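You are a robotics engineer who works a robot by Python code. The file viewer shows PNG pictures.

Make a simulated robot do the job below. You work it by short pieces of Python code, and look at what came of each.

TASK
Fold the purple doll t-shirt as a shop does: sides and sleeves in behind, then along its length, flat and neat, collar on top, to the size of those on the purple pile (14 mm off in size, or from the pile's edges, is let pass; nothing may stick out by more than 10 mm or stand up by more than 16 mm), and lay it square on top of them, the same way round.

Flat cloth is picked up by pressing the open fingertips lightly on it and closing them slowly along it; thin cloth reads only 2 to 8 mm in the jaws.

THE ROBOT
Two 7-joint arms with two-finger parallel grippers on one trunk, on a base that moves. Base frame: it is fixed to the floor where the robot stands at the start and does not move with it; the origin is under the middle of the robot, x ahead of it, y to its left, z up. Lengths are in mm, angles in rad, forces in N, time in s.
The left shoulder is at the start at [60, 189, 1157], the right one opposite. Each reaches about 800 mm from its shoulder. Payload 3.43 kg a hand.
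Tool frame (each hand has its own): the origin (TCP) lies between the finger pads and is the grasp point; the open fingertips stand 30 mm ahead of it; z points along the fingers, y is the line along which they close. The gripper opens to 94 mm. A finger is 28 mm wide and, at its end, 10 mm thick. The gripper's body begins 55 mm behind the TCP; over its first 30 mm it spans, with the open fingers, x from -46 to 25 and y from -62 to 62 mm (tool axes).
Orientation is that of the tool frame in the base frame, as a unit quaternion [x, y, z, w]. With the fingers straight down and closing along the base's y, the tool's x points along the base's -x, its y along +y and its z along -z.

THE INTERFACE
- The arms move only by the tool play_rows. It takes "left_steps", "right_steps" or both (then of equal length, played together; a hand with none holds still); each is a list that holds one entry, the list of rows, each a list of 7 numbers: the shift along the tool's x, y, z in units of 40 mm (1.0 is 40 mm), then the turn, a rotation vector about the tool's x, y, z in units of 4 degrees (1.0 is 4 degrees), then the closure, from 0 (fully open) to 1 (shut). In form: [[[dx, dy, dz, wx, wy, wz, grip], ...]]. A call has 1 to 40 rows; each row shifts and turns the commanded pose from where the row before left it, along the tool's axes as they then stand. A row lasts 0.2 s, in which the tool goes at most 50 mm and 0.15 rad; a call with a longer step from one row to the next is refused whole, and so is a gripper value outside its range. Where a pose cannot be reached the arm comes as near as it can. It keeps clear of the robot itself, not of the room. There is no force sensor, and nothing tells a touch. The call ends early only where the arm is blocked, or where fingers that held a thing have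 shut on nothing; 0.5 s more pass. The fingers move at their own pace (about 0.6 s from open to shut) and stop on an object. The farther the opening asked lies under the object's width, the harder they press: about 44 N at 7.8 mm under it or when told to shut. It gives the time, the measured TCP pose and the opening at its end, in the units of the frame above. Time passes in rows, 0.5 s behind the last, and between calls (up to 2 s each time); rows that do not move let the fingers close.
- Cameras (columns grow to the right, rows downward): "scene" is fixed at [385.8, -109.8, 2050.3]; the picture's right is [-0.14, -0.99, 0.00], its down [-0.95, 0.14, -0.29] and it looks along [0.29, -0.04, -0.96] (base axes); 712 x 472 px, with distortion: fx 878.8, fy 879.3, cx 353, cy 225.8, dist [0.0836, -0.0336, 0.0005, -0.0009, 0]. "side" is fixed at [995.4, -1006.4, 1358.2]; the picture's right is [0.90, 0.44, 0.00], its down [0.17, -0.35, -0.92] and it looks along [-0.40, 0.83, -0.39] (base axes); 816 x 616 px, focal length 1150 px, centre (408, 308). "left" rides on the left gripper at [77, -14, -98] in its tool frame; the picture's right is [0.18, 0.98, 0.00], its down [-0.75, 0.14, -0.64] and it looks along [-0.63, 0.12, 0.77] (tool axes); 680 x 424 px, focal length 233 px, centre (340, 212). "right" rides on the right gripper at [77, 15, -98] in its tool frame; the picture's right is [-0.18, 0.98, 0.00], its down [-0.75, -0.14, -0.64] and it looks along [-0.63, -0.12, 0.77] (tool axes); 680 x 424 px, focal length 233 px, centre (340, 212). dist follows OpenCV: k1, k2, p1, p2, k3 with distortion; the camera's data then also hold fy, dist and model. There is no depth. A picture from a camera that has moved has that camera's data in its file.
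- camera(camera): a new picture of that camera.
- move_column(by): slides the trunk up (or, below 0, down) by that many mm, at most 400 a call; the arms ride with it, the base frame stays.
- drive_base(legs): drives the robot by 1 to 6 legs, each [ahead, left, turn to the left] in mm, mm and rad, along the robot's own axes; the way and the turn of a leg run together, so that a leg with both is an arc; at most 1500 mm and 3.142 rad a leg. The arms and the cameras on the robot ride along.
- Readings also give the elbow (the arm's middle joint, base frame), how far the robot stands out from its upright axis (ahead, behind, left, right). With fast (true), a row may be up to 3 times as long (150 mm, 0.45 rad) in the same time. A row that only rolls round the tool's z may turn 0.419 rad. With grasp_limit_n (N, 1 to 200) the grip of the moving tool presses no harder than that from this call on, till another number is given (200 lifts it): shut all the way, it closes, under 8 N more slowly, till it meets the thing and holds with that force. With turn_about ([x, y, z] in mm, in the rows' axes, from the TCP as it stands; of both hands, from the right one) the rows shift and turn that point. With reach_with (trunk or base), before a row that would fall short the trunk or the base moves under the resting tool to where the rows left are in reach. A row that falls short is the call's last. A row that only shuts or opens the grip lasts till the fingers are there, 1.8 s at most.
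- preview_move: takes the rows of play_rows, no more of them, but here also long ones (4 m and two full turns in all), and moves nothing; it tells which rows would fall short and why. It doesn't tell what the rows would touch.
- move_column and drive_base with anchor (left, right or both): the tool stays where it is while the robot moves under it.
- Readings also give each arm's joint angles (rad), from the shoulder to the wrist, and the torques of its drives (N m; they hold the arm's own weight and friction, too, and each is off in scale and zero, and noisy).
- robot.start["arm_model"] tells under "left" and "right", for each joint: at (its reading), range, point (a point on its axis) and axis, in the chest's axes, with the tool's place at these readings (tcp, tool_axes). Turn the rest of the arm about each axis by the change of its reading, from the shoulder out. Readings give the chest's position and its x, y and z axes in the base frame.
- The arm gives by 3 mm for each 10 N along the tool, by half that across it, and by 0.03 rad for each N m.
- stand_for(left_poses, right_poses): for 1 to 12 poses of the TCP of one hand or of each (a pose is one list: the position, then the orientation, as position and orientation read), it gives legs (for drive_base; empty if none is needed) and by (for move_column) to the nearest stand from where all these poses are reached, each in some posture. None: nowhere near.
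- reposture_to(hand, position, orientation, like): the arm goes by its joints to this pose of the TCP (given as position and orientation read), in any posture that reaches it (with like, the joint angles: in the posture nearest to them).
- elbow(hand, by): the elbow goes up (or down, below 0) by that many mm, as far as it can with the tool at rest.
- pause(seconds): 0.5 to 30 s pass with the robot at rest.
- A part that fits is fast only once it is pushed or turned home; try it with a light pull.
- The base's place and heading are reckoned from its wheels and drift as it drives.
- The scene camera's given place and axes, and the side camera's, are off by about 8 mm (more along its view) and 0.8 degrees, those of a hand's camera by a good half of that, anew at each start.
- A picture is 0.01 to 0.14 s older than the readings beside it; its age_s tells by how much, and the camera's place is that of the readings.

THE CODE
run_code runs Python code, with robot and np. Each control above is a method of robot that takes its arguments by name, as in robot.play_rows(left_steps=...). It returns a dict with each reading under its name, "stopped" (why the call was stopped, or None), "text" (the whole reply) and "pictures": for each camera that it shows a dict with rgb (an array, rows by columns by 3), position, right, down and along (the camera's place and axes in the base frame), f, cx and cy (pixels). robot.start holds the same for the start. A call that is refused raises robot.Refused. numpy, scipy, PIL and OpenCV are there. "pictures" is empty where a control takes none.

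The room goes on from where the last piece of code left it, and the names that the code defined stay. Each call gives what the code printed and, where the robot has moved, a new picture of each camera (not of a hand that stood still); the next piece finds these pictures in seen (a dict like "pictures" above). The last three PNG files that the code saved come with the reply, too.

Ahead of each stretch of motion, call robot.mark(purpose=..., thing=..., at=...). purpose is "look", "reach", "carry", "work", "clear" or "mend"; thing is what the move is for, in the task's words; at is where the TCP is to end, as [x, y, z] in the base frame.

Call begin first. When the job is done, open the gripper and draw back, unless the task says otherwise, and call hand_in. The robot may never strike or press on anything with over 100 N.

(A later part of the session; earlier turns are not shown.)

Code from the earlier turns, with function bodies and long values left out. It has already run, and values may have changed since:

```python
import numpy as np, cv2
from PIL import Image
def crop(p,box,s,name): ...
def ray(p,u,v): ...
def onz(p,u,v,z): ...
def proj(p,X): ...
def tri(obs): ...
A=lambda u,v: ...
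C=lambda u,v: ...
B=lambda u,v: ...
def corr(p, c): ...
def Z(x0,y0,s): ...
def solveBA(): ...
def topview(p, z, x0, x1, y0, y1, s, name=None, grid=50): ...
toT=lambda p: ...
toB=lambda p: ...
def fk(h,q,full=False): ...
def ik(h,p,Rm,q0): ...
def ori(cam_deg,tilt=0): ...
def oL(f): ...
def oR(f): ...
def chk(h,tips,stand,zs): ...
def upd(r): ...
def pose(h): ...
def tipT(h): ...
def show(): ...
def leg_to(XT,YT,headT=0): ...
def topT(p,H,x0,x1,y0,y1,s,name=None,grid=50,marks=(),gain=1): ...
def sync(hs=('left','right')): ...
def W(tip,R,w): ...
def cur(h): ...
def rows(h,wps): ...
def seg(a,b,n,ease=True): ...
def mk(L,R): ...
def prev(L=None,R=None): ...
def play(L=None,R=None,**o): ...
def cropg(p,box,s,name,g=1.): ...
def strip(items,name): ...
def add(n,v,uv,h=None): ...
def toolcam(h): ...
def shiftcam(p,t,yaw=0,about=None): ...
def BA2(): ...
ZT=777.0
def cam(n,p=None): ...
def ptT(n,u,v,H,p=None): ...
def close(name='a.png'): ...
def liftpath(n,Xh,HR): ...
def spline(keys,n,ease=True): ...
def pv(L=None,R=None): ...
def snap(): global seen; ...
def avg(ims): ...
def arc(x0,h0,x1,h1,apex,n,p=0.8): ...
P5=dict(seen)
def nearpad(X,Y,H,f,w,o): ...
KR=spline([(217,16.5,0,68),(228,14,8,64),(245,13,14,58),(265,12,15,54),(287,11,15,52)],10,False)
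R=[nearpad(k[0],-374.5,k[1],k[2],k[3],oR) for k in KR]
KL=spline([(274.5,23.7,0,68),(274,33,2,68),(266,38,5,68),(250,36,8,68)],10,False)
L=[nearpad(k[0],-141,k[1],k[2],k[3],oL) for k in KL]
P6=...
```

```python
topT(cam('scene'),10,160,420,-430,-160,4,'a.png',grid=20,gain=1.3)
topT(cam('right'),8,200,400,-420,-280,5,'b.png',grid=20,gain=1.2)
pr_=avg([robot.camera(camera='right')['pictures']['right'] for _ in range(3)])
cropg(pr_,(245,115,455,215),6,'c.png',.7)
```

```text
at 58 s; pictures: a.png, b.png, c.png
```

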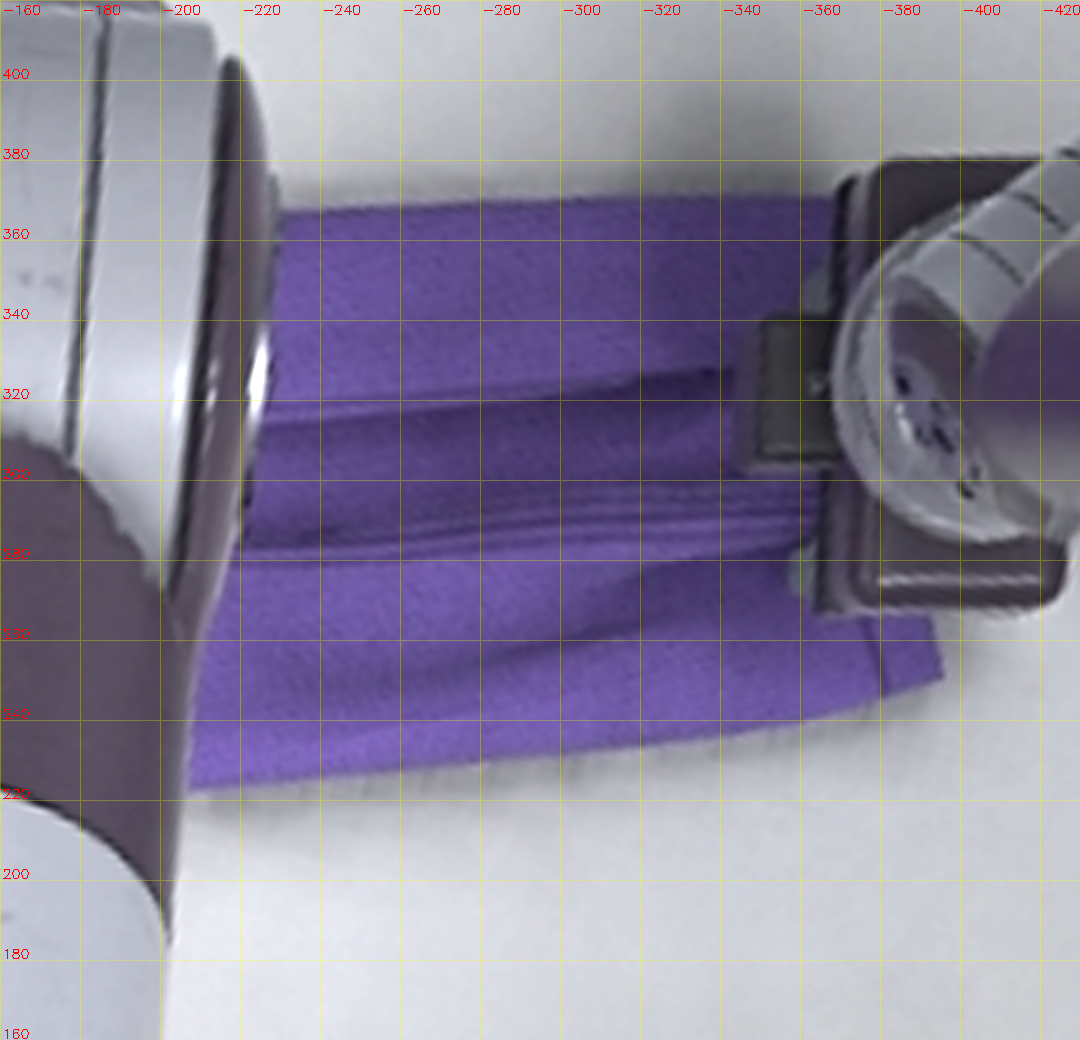

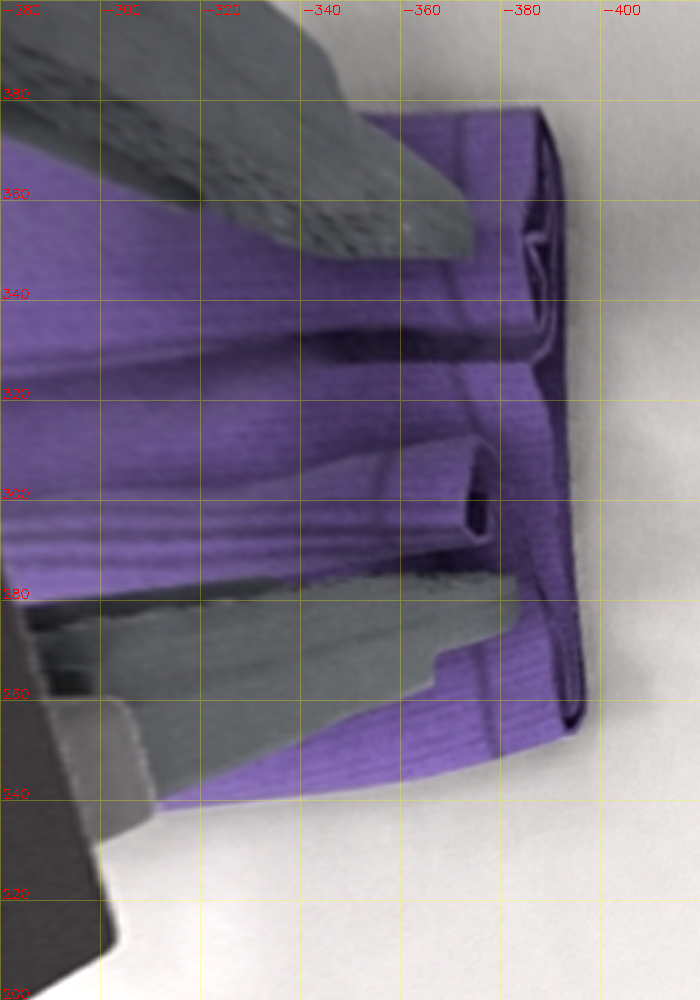

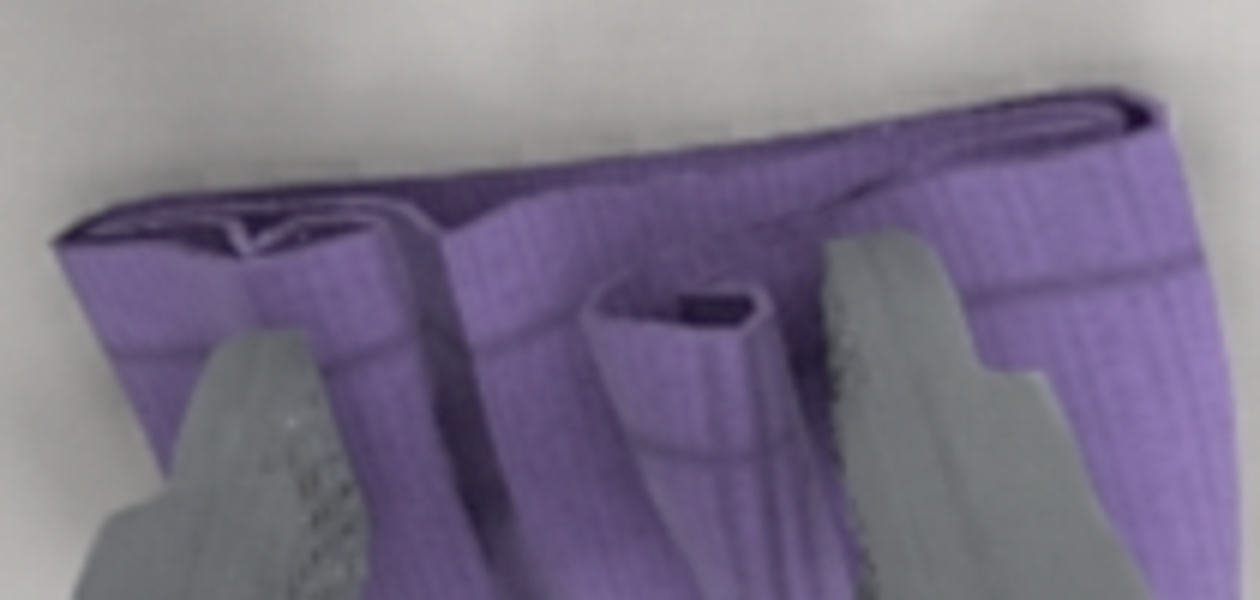

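```python
def secY(p,Y,x0,x1,h0,h1,s,name=None,gain=1.,grid=10,g=.7):
    xs=x0+(np.arange(int((x1-x0)*s))+.5)/s; hs=h1-(np.arange(int((h1-h0)*s))+.5)/s
    HH,XX=np.meshgrid(hs,xs,indexing='ij')
    Wd=toB(np.stack([XX.ravel(),np.full(XX.size,Y),ZT+HH.ravel()],1))
    uv=proj(p,Wd).reshape(*XX.shape,2).astype(np.float32)
    im=cv2.remap(np.ascontiguousarray(p['rgb']),uv[...,0],uv[...,1],cv2.INTER_CUBIC)
    im=(255*np.clip(im*gain/255.,0,1)**g).astype(np.uint8);ov=im.copy()
    for x in range(int(np.ceil(x0/grid)*grid),int(x1)+1,grid):
        c=int((x-x0)*s);cv2.line(ov,(c,0),(c,im.shape[0]),(255,255,0),1)
        for o in(im,ov):cv2.putText(o,str(x),(c+2,14),0,.45,(255,0,0),1)
    for h in range(int(np.ceil(h0/grid)*grid),int(h1)+1,grid):
        r_=int((h1-h)*s);cv2.line(ov,(0,r_),(im.shape[1],r_),(255,255,0),1)
        for o in(im,ov):cv2.putText(o,str(h),(2,r_-2),0,.45,(255,0,0),1)
    im=cv2.addWeighted(im,.75,ov,.25,0)
    if name:Image.fromarray(im).save(name)
    return im
a=secY(cam('right',P5['right']),-391,210,390,-10,60,7);b=secY(cam('right',pr_),-392,210,390,-10,60,7)
Image.fromarray(np.vstack([a,b])).save('a.png')
# sleeve features from two left-hand views
Z5=Z(235,100,8);Z6=Z(235,60,6)
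for n,u5,u6 in(('crease end',(860,215),(842,398)),('cuff kink',(535,838),(630,797)),('cuff lobe',(665,1010),(733,915))):
    X,e=tri([(cam('left',P5['left']),*Z5(*u5)),(cam('left',P6['left']),*Z6(*u6))]);print(n,toT(X)-[0,0,ZT],e)
for H in(25,35,45):print(H,'tip',ptT('left',*Z6(470,560),H,P6['left']),'cuff mid',ptT('left',*Z6(480,770),H,P6['left']),'low',ptT('left',*Z6(660,965),H,P6['left']))
```

```text
crease end [ 301.1 -109.8   24.4] [1.5, 1.5]
cuff kink [ 284.5 -153.3   39.6] [0.3, 0.3]
cuff lobe [ 296.  -160.3   49.9] [0.4, 0.4]
25 tip [ 265.1 -133.6   25. ] cuff mid [ 269.4 -160.9   25. ] low [ 298.1 -191.8   25. ]
35 tip [ 264.  -128.6   35. ] cuff mid [ 268.  -153.9   35. ] low [ 294.6 -182.5   35. ]
45 tip [ 262.9 -123.5   45. ] cuff mid [ 266.5 -146.9   45. ] low [ 291.1 -173.3   45. ]
at 58 s; pictures: a.png
```

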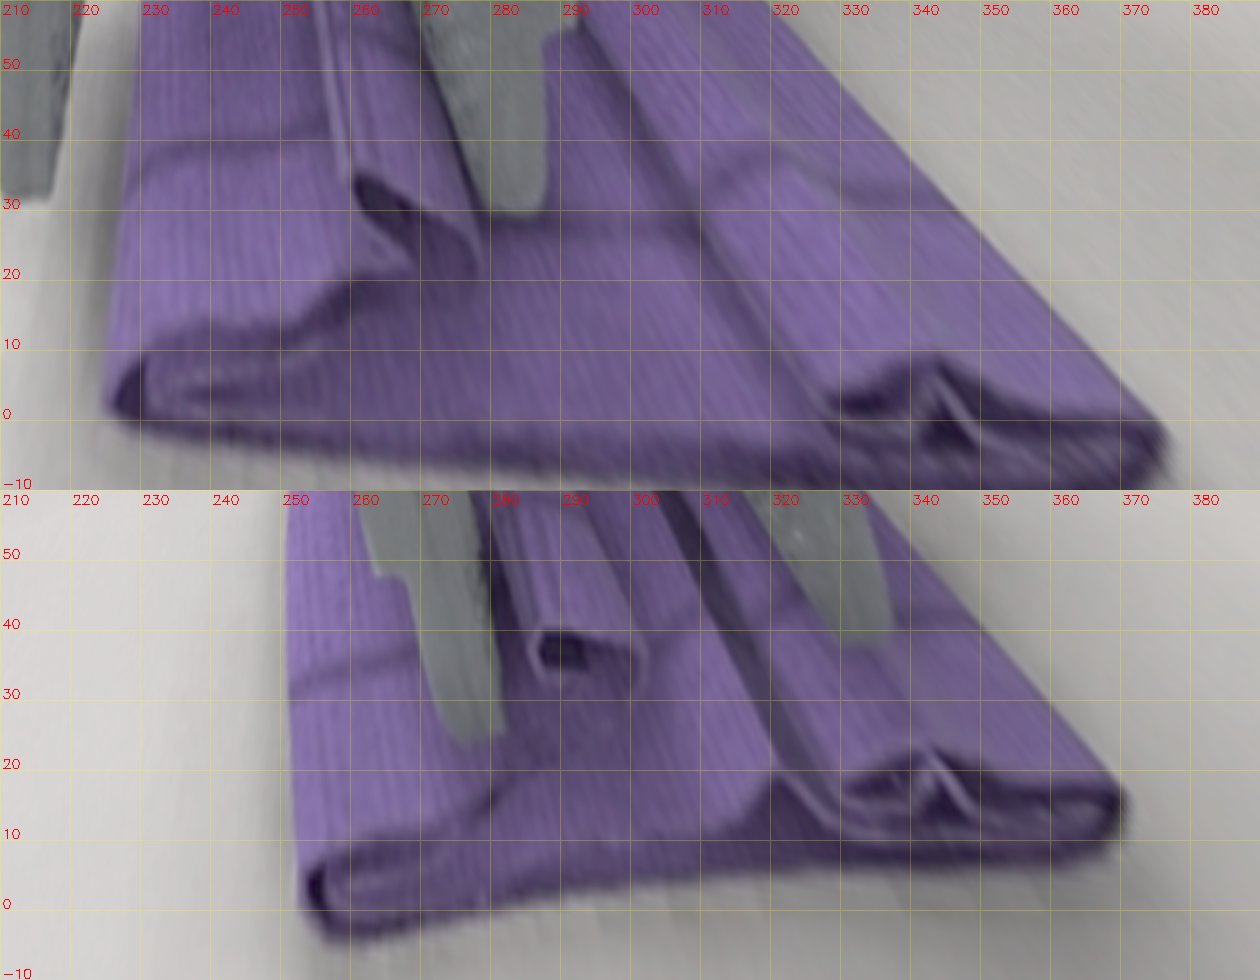

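```python
robot.mark(purpose='mend',thing='spread the hem end back to width, pin the sleeve',at=toB([295,-374,ZT+38]).tolist())
KR=[(286.5,10,11,52),(286,8.5,7,52),(286,7,3,52),(286,6,0,52),(285.5,6,0,52),(279,6,0,58),(272,6,0,64),(265,6,0,70),(258,6,0,76),(257,6,0,76),(257,6,0,76),(257,6.2,0,76)]
R=[nearpad(k[0],-374.5,k[1],k[2],k[3],oR) for k in KR]
KL=[(248,43,12,62),(245,46,16,48),(242,46,20,34),(240,45,23,20),(238,43,25,8),(238,40,25,2),(241,33,25,2),(244,26,25,2),(247,19,25,2),(249,14,25,2),(250,11,25,2),(250,9,25,2)]
L=[nearpad(k[0],-141,k[1],k[2],k[3],oL) for k in KL]
if pv(L,R):
    r=play(L,R);show();snap();P7=dict(seen)
    topT(cam('scene'),10,160,420,-430,-160,4,'a.png',grid=20,gain=1.3)
    cropg(seen['left'],(250,60,480,260),5,'b.png',.5);cropg(seen['right'],(220,110,480,240),5,'c.png',.7)
```

```text
every row is in reach
left meas-cmd [-0.8  1.6  2.4] ang [-0.1 -0.  -0.1]
right meas-cmd [-1.1  1.3  2.9] ang [ 0.2 -0.3  0.2]
left tip [ 250.1 -139.4   11.8] z [0.423, -0.001, -0.906] x [0.001, 1.0, -0.001] open 2.4 q [-0.11, 0.841, 1.56, 0.382, -2.602, 0.091, 1.134] tq [0.39, -10.92, -5.05, -3.02, -0.04, 0.42, 0.01]
right tip [ 294.  -373.     9.1] z [0.004, 0.004, -1.0] x [0.004, -1.0, -0.004] open 76.3 q [-0.225, 1.504, 0.183, 0.916, 0.003, 0.532, -1.356] tq [-0.91, -13.78, -7.68, -2.25, -0.02, 0.33, 0.03]
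base [312.8, -309.7, 0.104] chest [313.9, -311.7, 1278.5] t 61.7
at 62 s; pictures: scene, right, left, side, a.png, b.png, c.png
```

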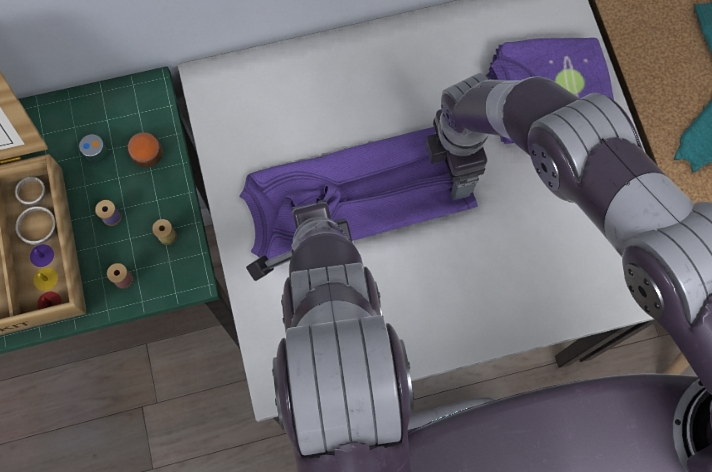

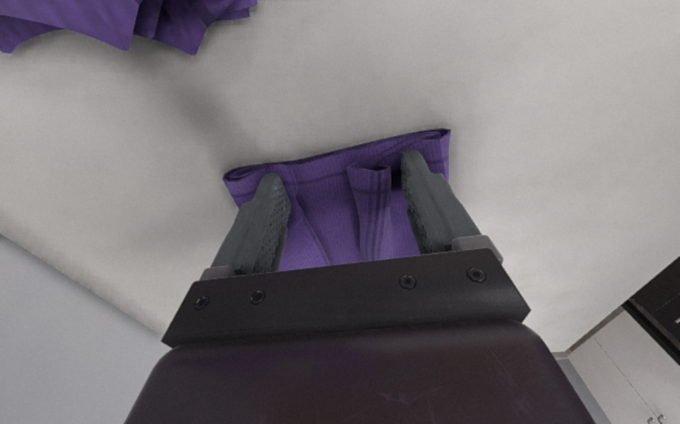

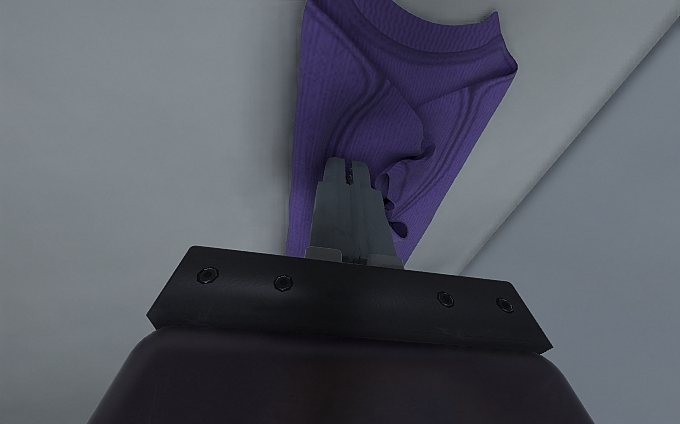

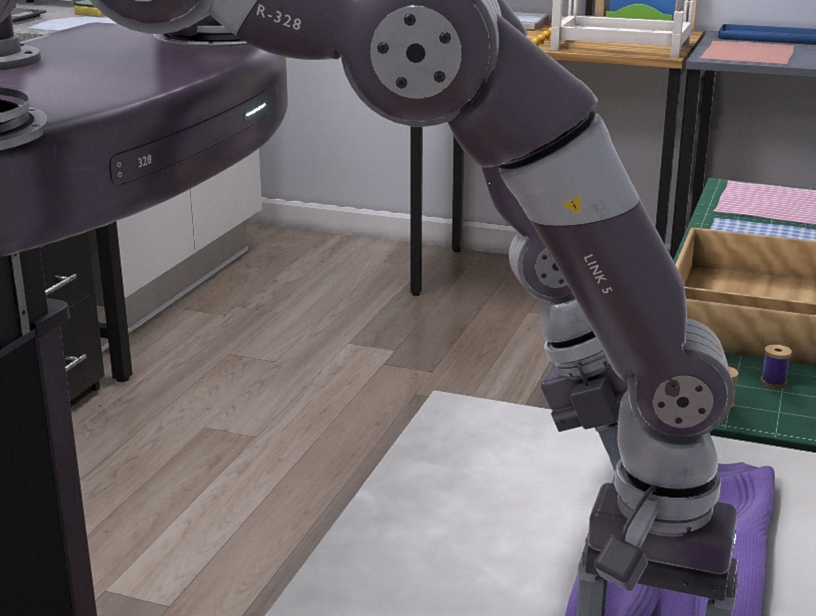

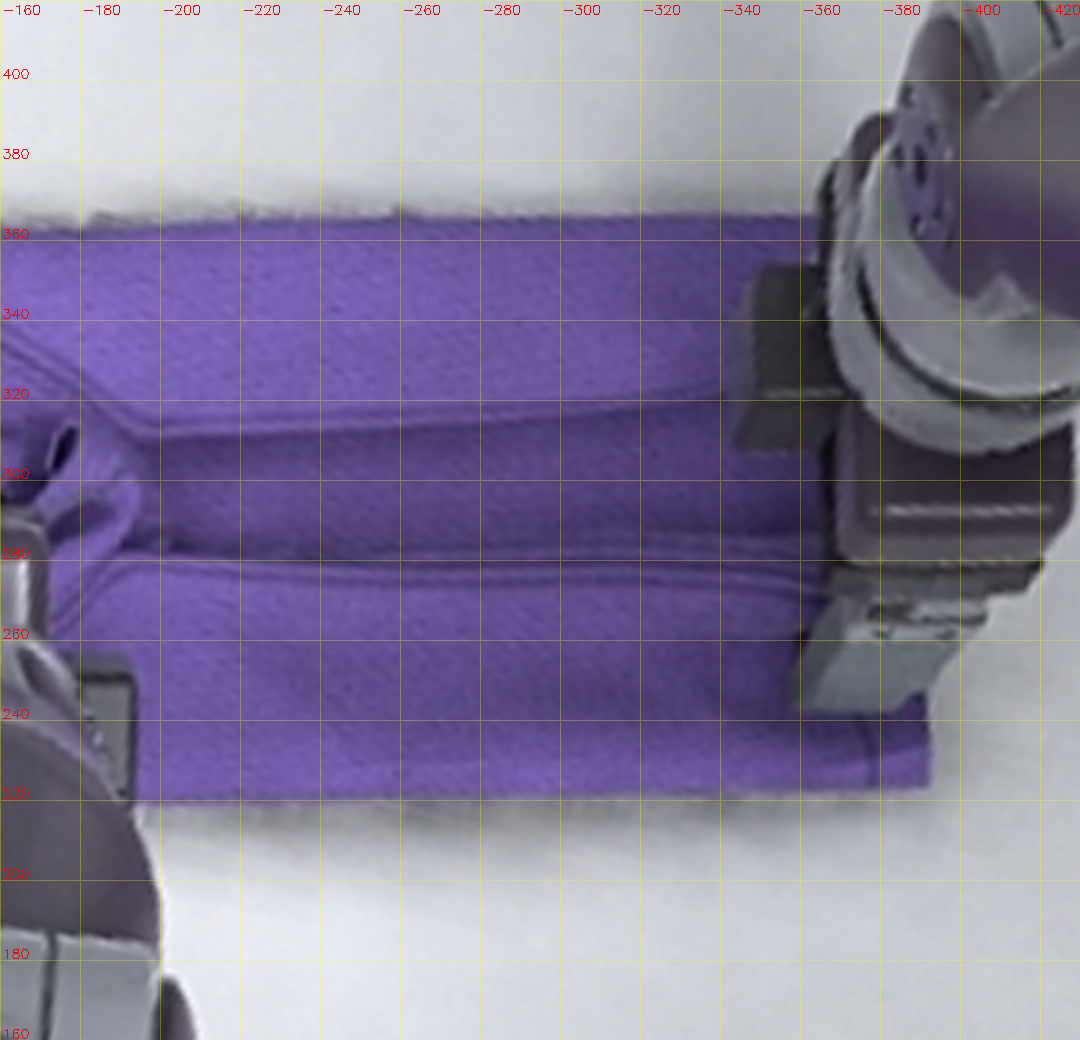

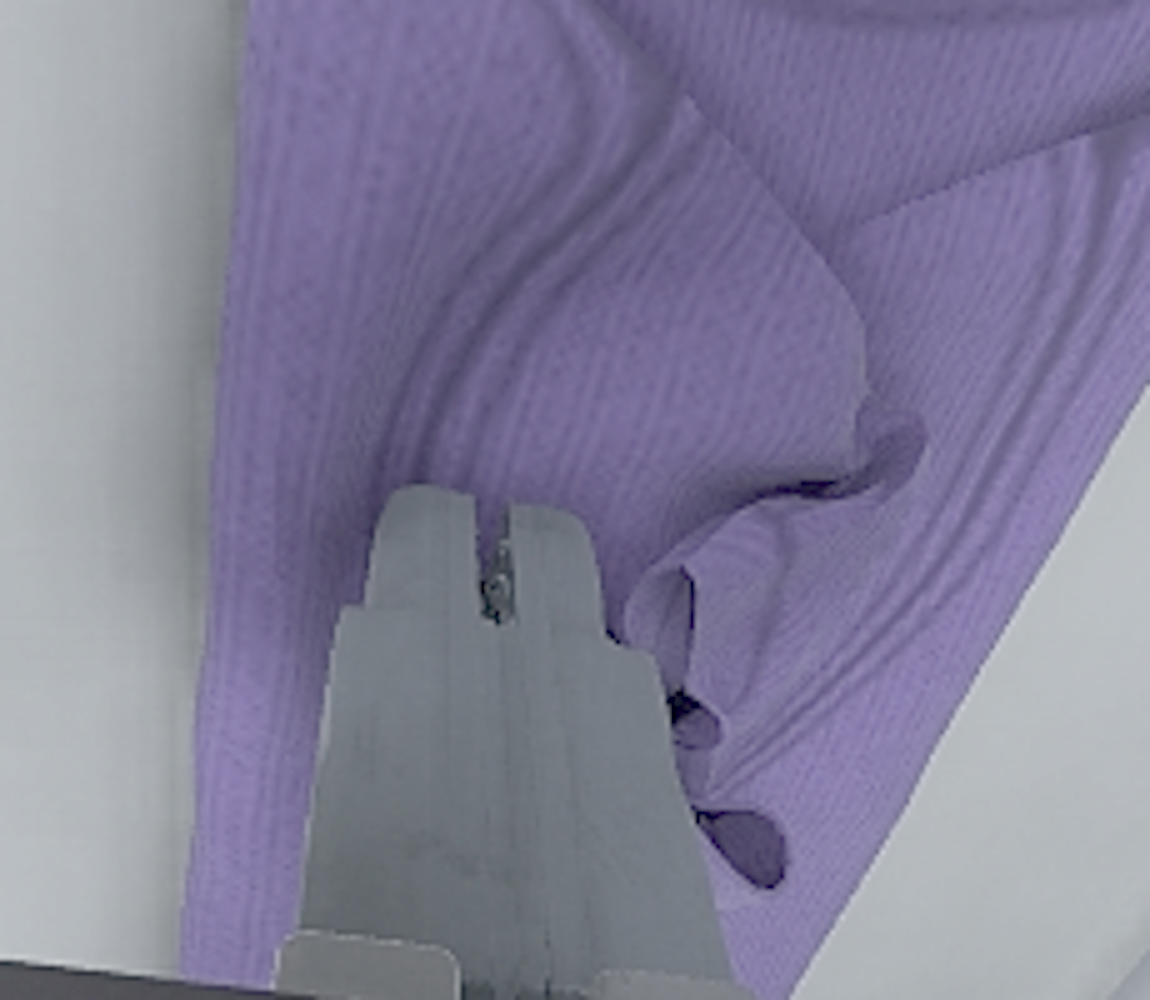

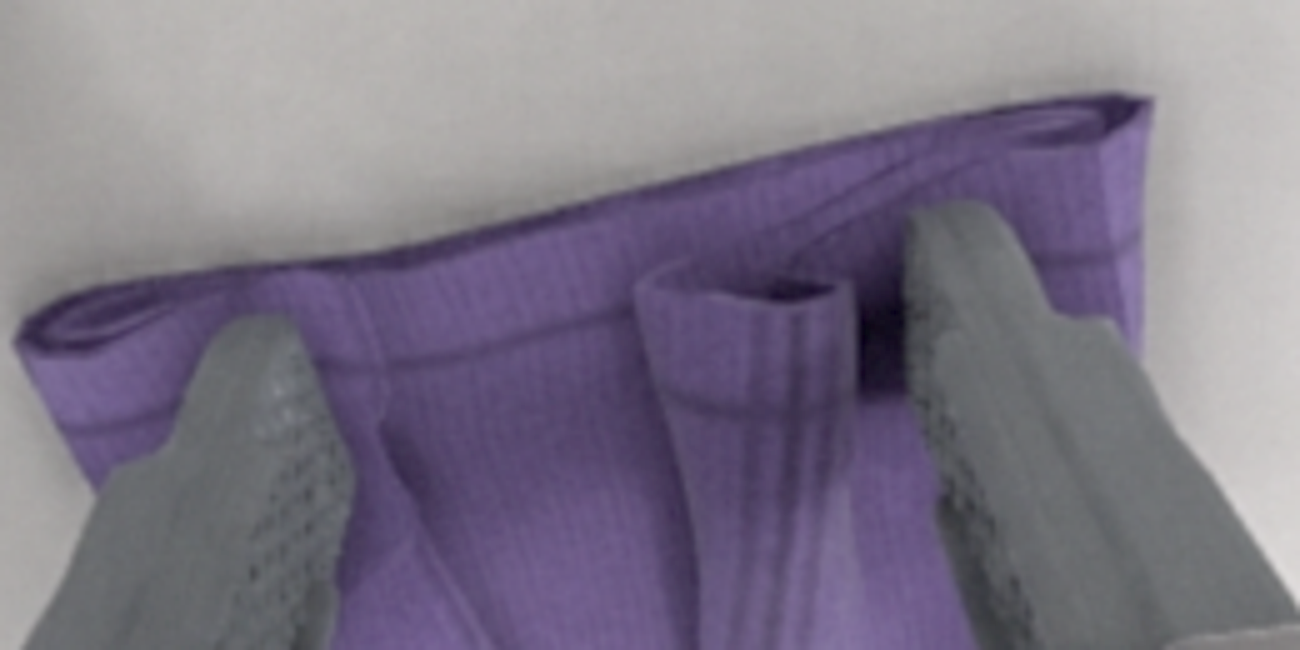

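```python
robot.mark(purpose='mend',thing='turn the folded-back cuff out flat',at=toB([292,-141,ZT+42]).tolist())
KL=[(250,7,25,2),(250,7,25,9),(250,7,25,16),(250,7,24,23),(250,6.8,22.5,30),(250,6.5,20,37),(250,6.2,17,44),(250,5.8,14,51),(250,5.5,11.5,58),(250,5.3,9.5,65),(250,5,8,72),(250,5,7,79),(250,4.8,6,86),(250,4.8,5.5,90)]
L=[nearpad(k[0],-141,k[1],k[2],k[3],oL) for k in KL]
if pv(L,None):
    r=play(L[:7],None);show();snap();Lrest=L[7:]
    cropg(seen['left'],(250,60,480,260),5,'b.png',.5)
    topT(cam('scene'),20,200,400,-260,-20,5,'a.png',grid=20,gain=1.4)
```

```text
every row is in reach
left meas-cmd [-1.4  1.3  2.4] ang [-0.   0.1 -0.1]
left tip [ 269.5 -139.8   15. ] z [0.29, -0.001, -0.957] x [0.002, 1.0, -0.0] open 43.8 q [-0.096, 1.047, 0.876, 0.956, -2.419, 0.044, 0.944] tq [0.13, -12.43, -5.82, -2.08, -0.06, 0.3, 0.02]
right tip [ 293.7 -373.2    9.1] z [0.004, 0.004, -1.0] x [0.004, -1.0, -0.004] open 76.3 q [-0.227, 1.503, 0.183, 0.918, 0.003, 0.532, -1.356] tq [-0.81, -14.7, -7.59, -2.47, -0.04, -0.06, 0.01]
base [312.8, -309.7, 0.104] chest [314.1, -311.8, 1278.4] t 63.8
at 64 s; pictures: scene, left, side, b.png, a.png
```

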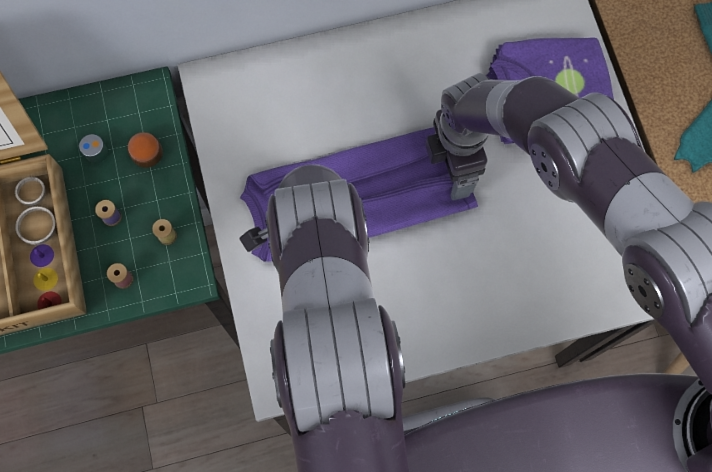

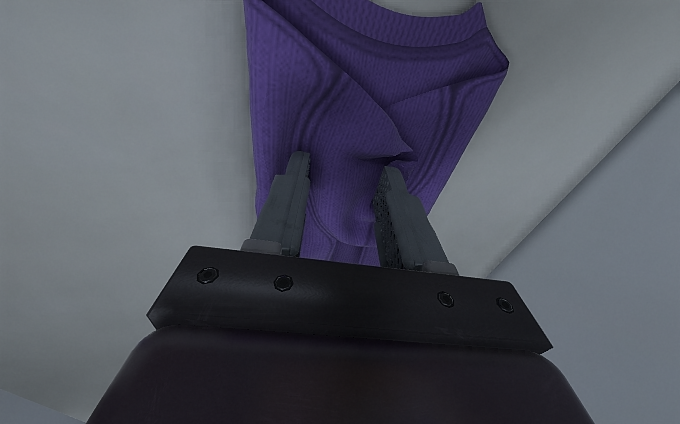

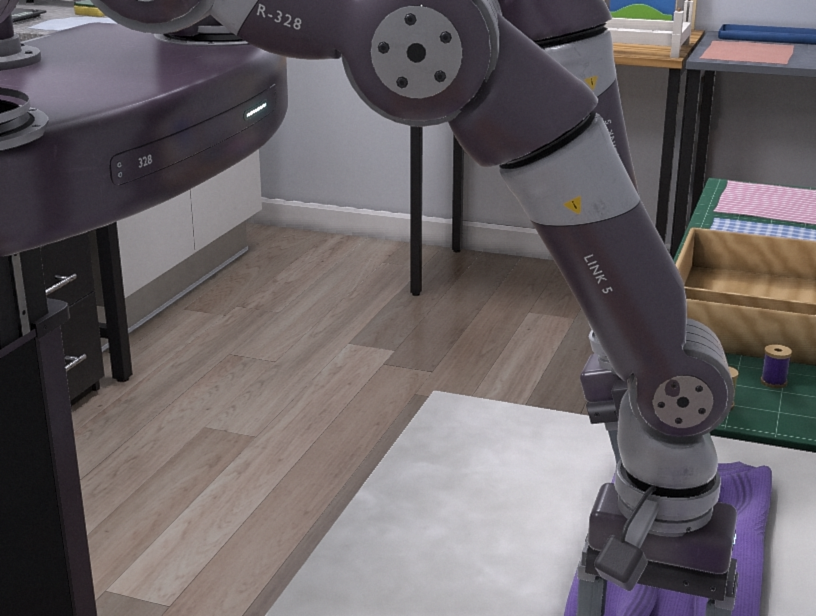

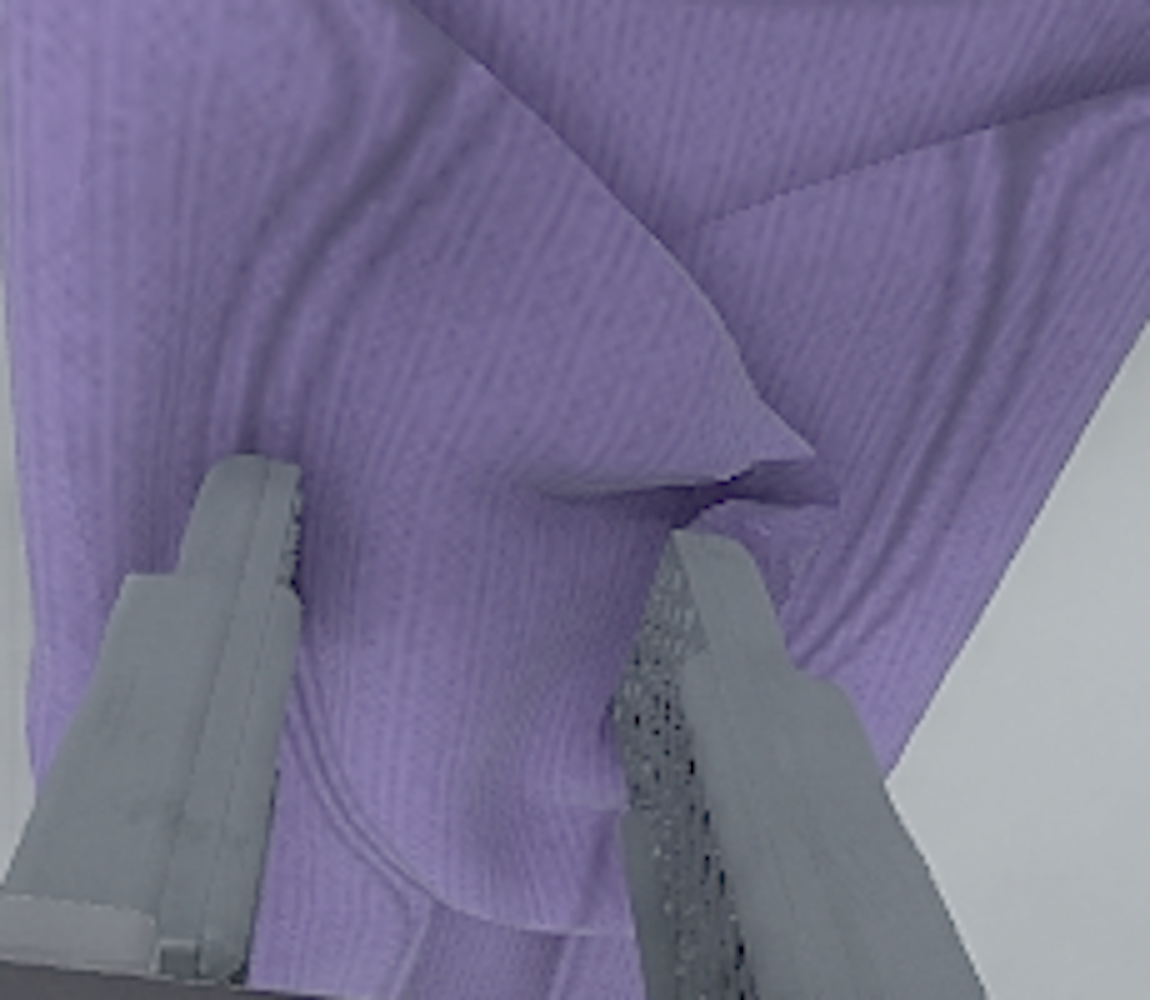

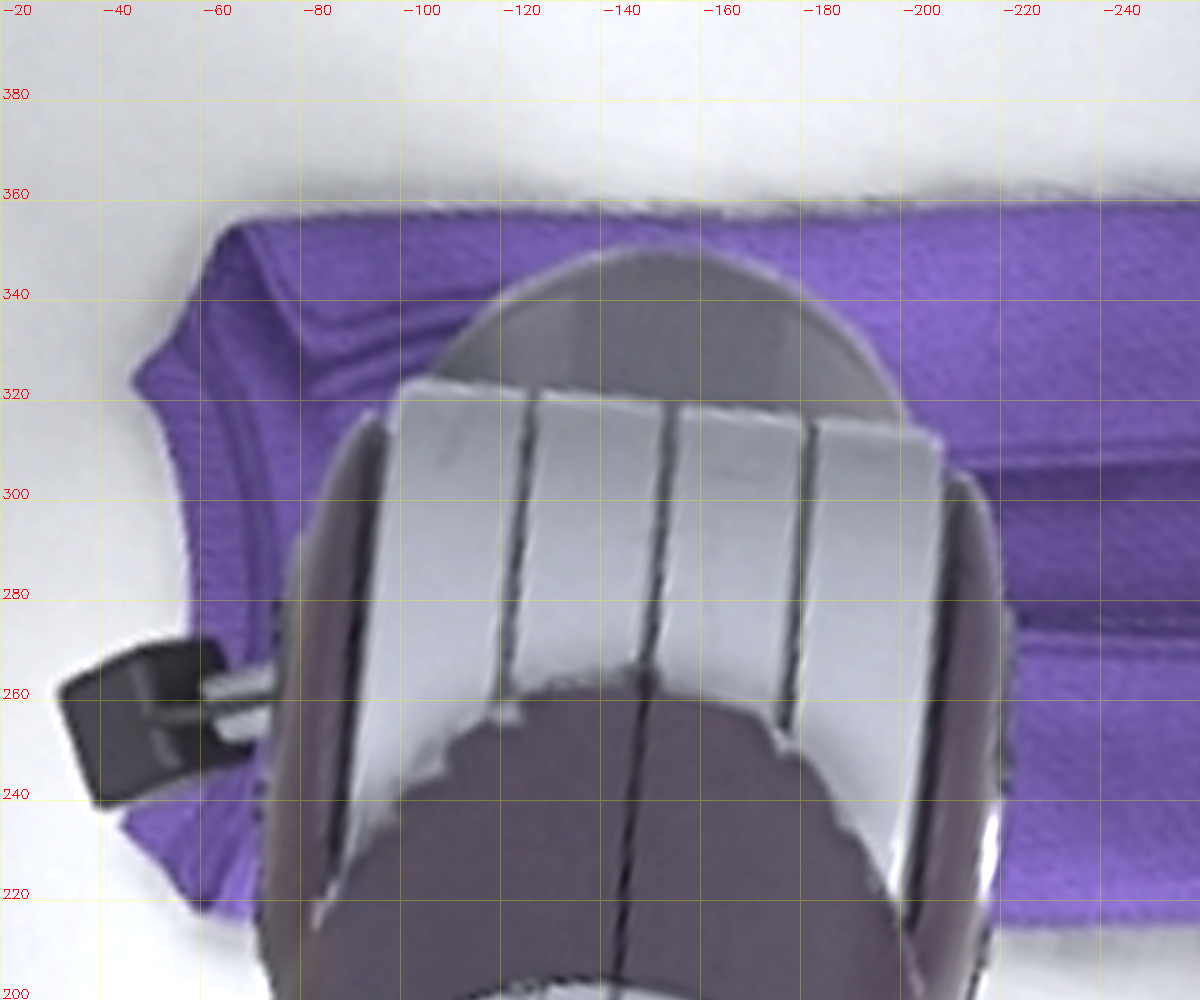

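```python
if pv(Lrest,None):
    r=play(Lrest,None);show();snap()
    cropg(seen['left'],(230,60,490,260),5,'b.png',.5)
```

```text
every row is in reach
left meas-cmd [-1.5  1.3  2.1] ang [ 0.1  0.1 -0.2]
left tip [ 293.3 -139.6   11.2] z [0.095, 0.002, -0.995] x [0.003, 1.0, 0.002] open 89.9 q [-0.082, 1.222, 0.607, 0.846, -0.03, 0.37, -1.461] tq [-0.37, -14.21, -7.54, -2.95, 0.05, -0.23, -0.01]
right tip [ 293.6 -373.4    9.1] z [0.004, 0.001, -1.0] x [0.004, -1.0, -0.001] open 76.3 q [-0.225, 1.464, 0.194, 0.949, 0.003, 0.529, -1.356] tq [-0.88, -14.86, -7.98, -2.71, -0.03, -0.17, 0.04]
base [312.8, -309.7, 0.104] chest [314.0, -311.9, 1269.0] t 67.2
at 67 s; pictures: scene, left, side, b.png
```

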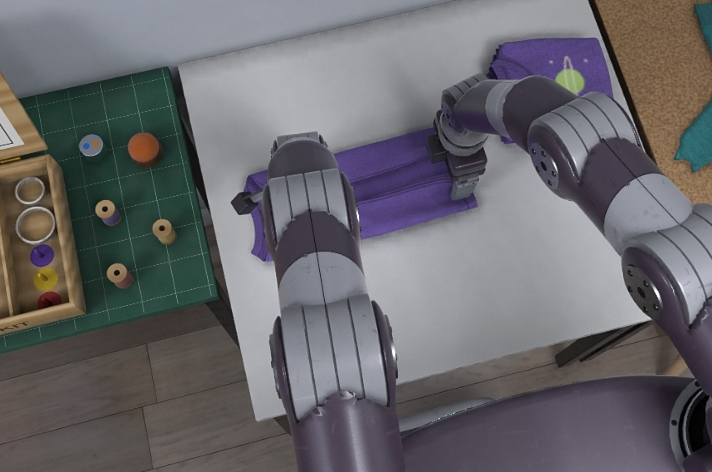

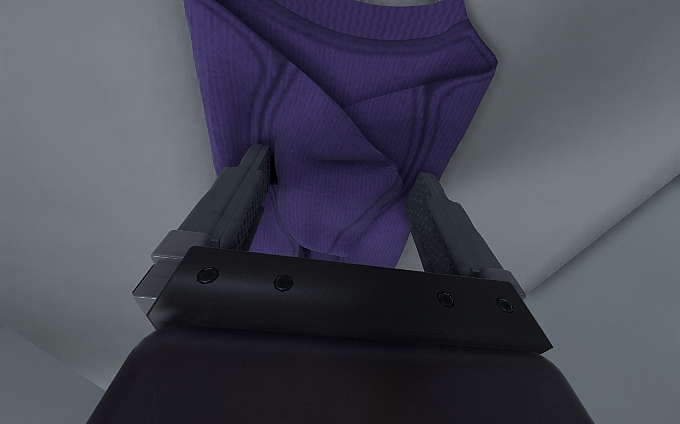

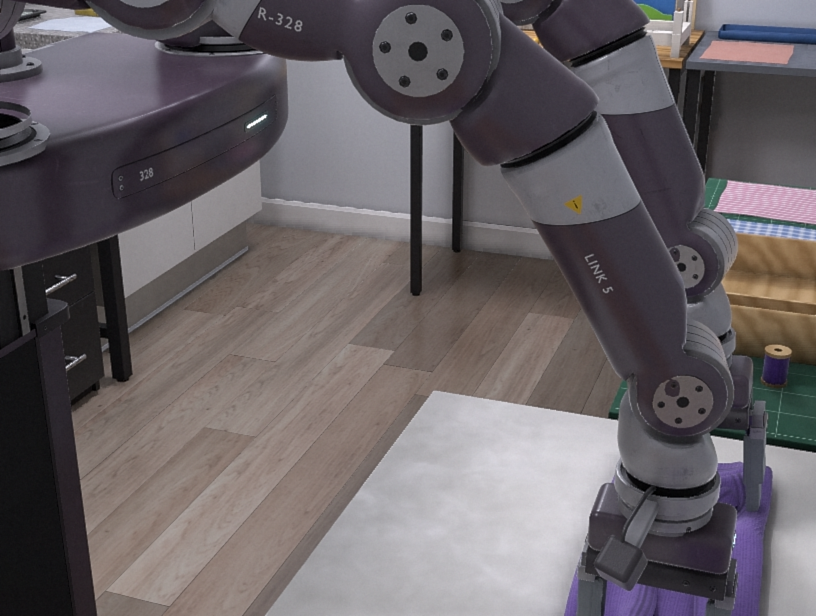

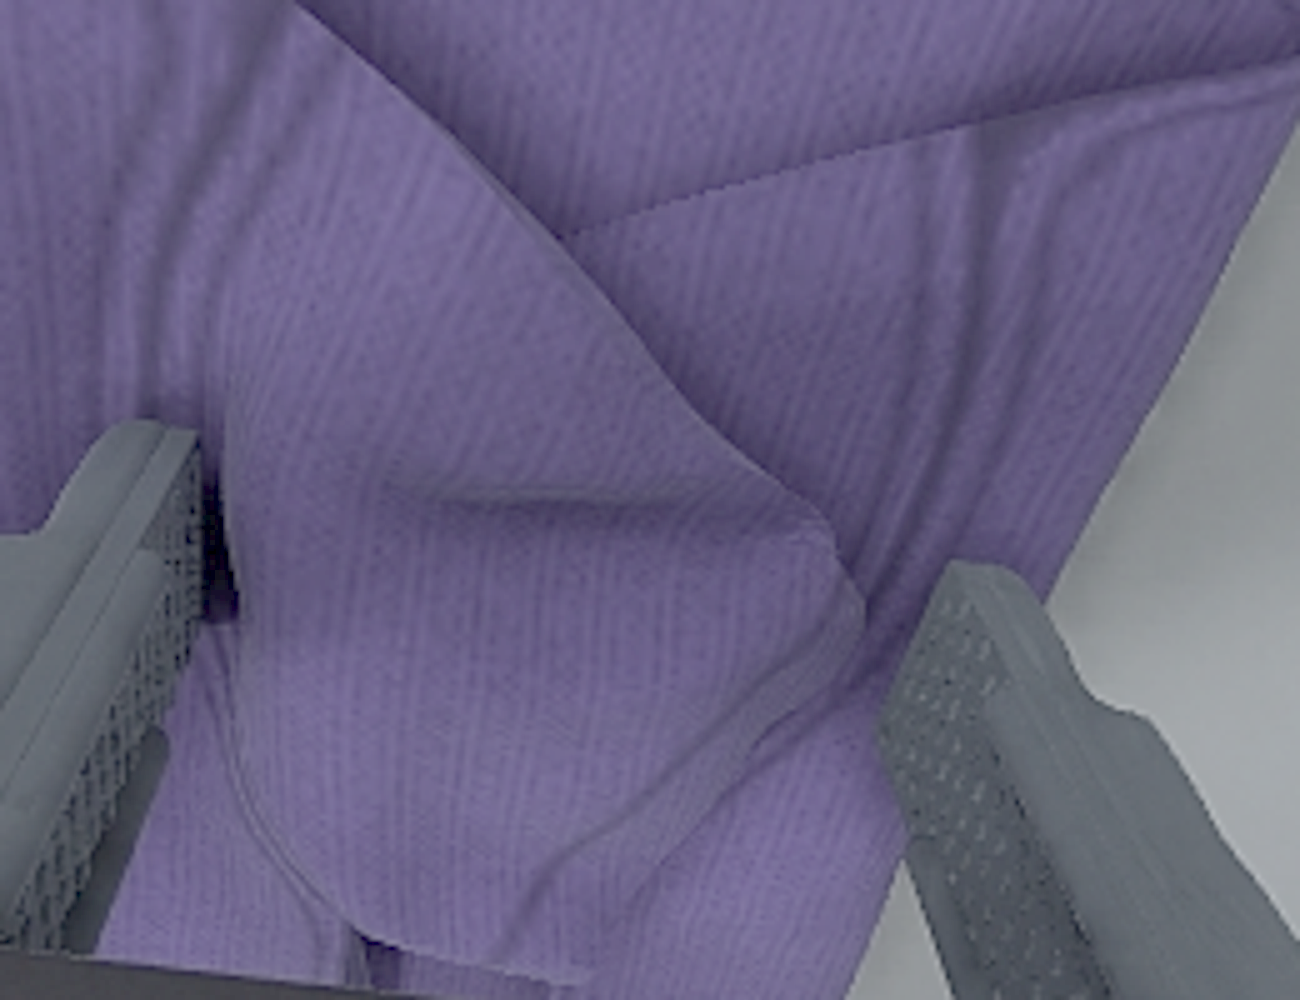

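```python
robot.mark(purpose='mend',thing="pin the flap behind the hem's curl",at=toB([238,-375,ZT+38]).tolist())
KR=[(257,12,0,76),(256,24,1,76),(254,36,3,72),(251,42,6,56),(248,43,9,40),(244,42,11,24),(240,40,12,10),(238,34,12,2),(240,25,12,2),(242,16,12,2),(243.5,10,12,2),(244,6,12,2),(244,5,12,2)]
R=[nearpad(k[0],-376,k[1],k[2],k[3],oR) for k in KR]
a=cur('left')
L=seg(a,([294,-141,42],oL(3),90),4,False)+seg(([294,-141,42],oL(3),90),([276,-136,48],oL(0),50),9)
if pv(L,R):
    r=play(L,R);show();snap();P8=dict(seen)
    cropg(seen['left'],(230,20,490,260),5,'b.png',.5);cropg(seen['right'],(180,110,440,240),5,'c.png',.7)
    cropg(seen['side'],(620,420,800,570),7,'a.png',.75)
```

```text
every row is in reach
left meas-cmd [-1.2  1.9  2. ] ang [-0.2  0.  -0.1]
right meas-cmd [-0.1  1.7  4. ] ang [-0.1  0.1  0.1]
left tip [ 274.8 -134.2   50. ] z [-0.0, -0.003, -1.0] x [0.002, 1.0, -0.003] open 50.0 q [-0.066, 1.093, 0.616, 0.948, 0.005, 0.483, -1.508] tq [0.12, -14.32, -7.9, -2.77, 0.04, 0.01, 0.0]
right tip [ 244.8 -374.4    9.2] z [0.207, -0.001, -0.978] x [0.003, -1.0, 0.002] open 1.8 q [-0.281, 1.051, 0.822, 0.991, -0.661, 0.094, -0.642] tq [-1.07, -11.97, -5.9, -1.55, -0.05, -0.2, 0.04]
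base [312.8, -309.7, 0.104] chest [313.8, -312.0, 1269.0] t 70.3
at 70 s; pictures: scene, right, left, side, b.png, c.png, a.png
```

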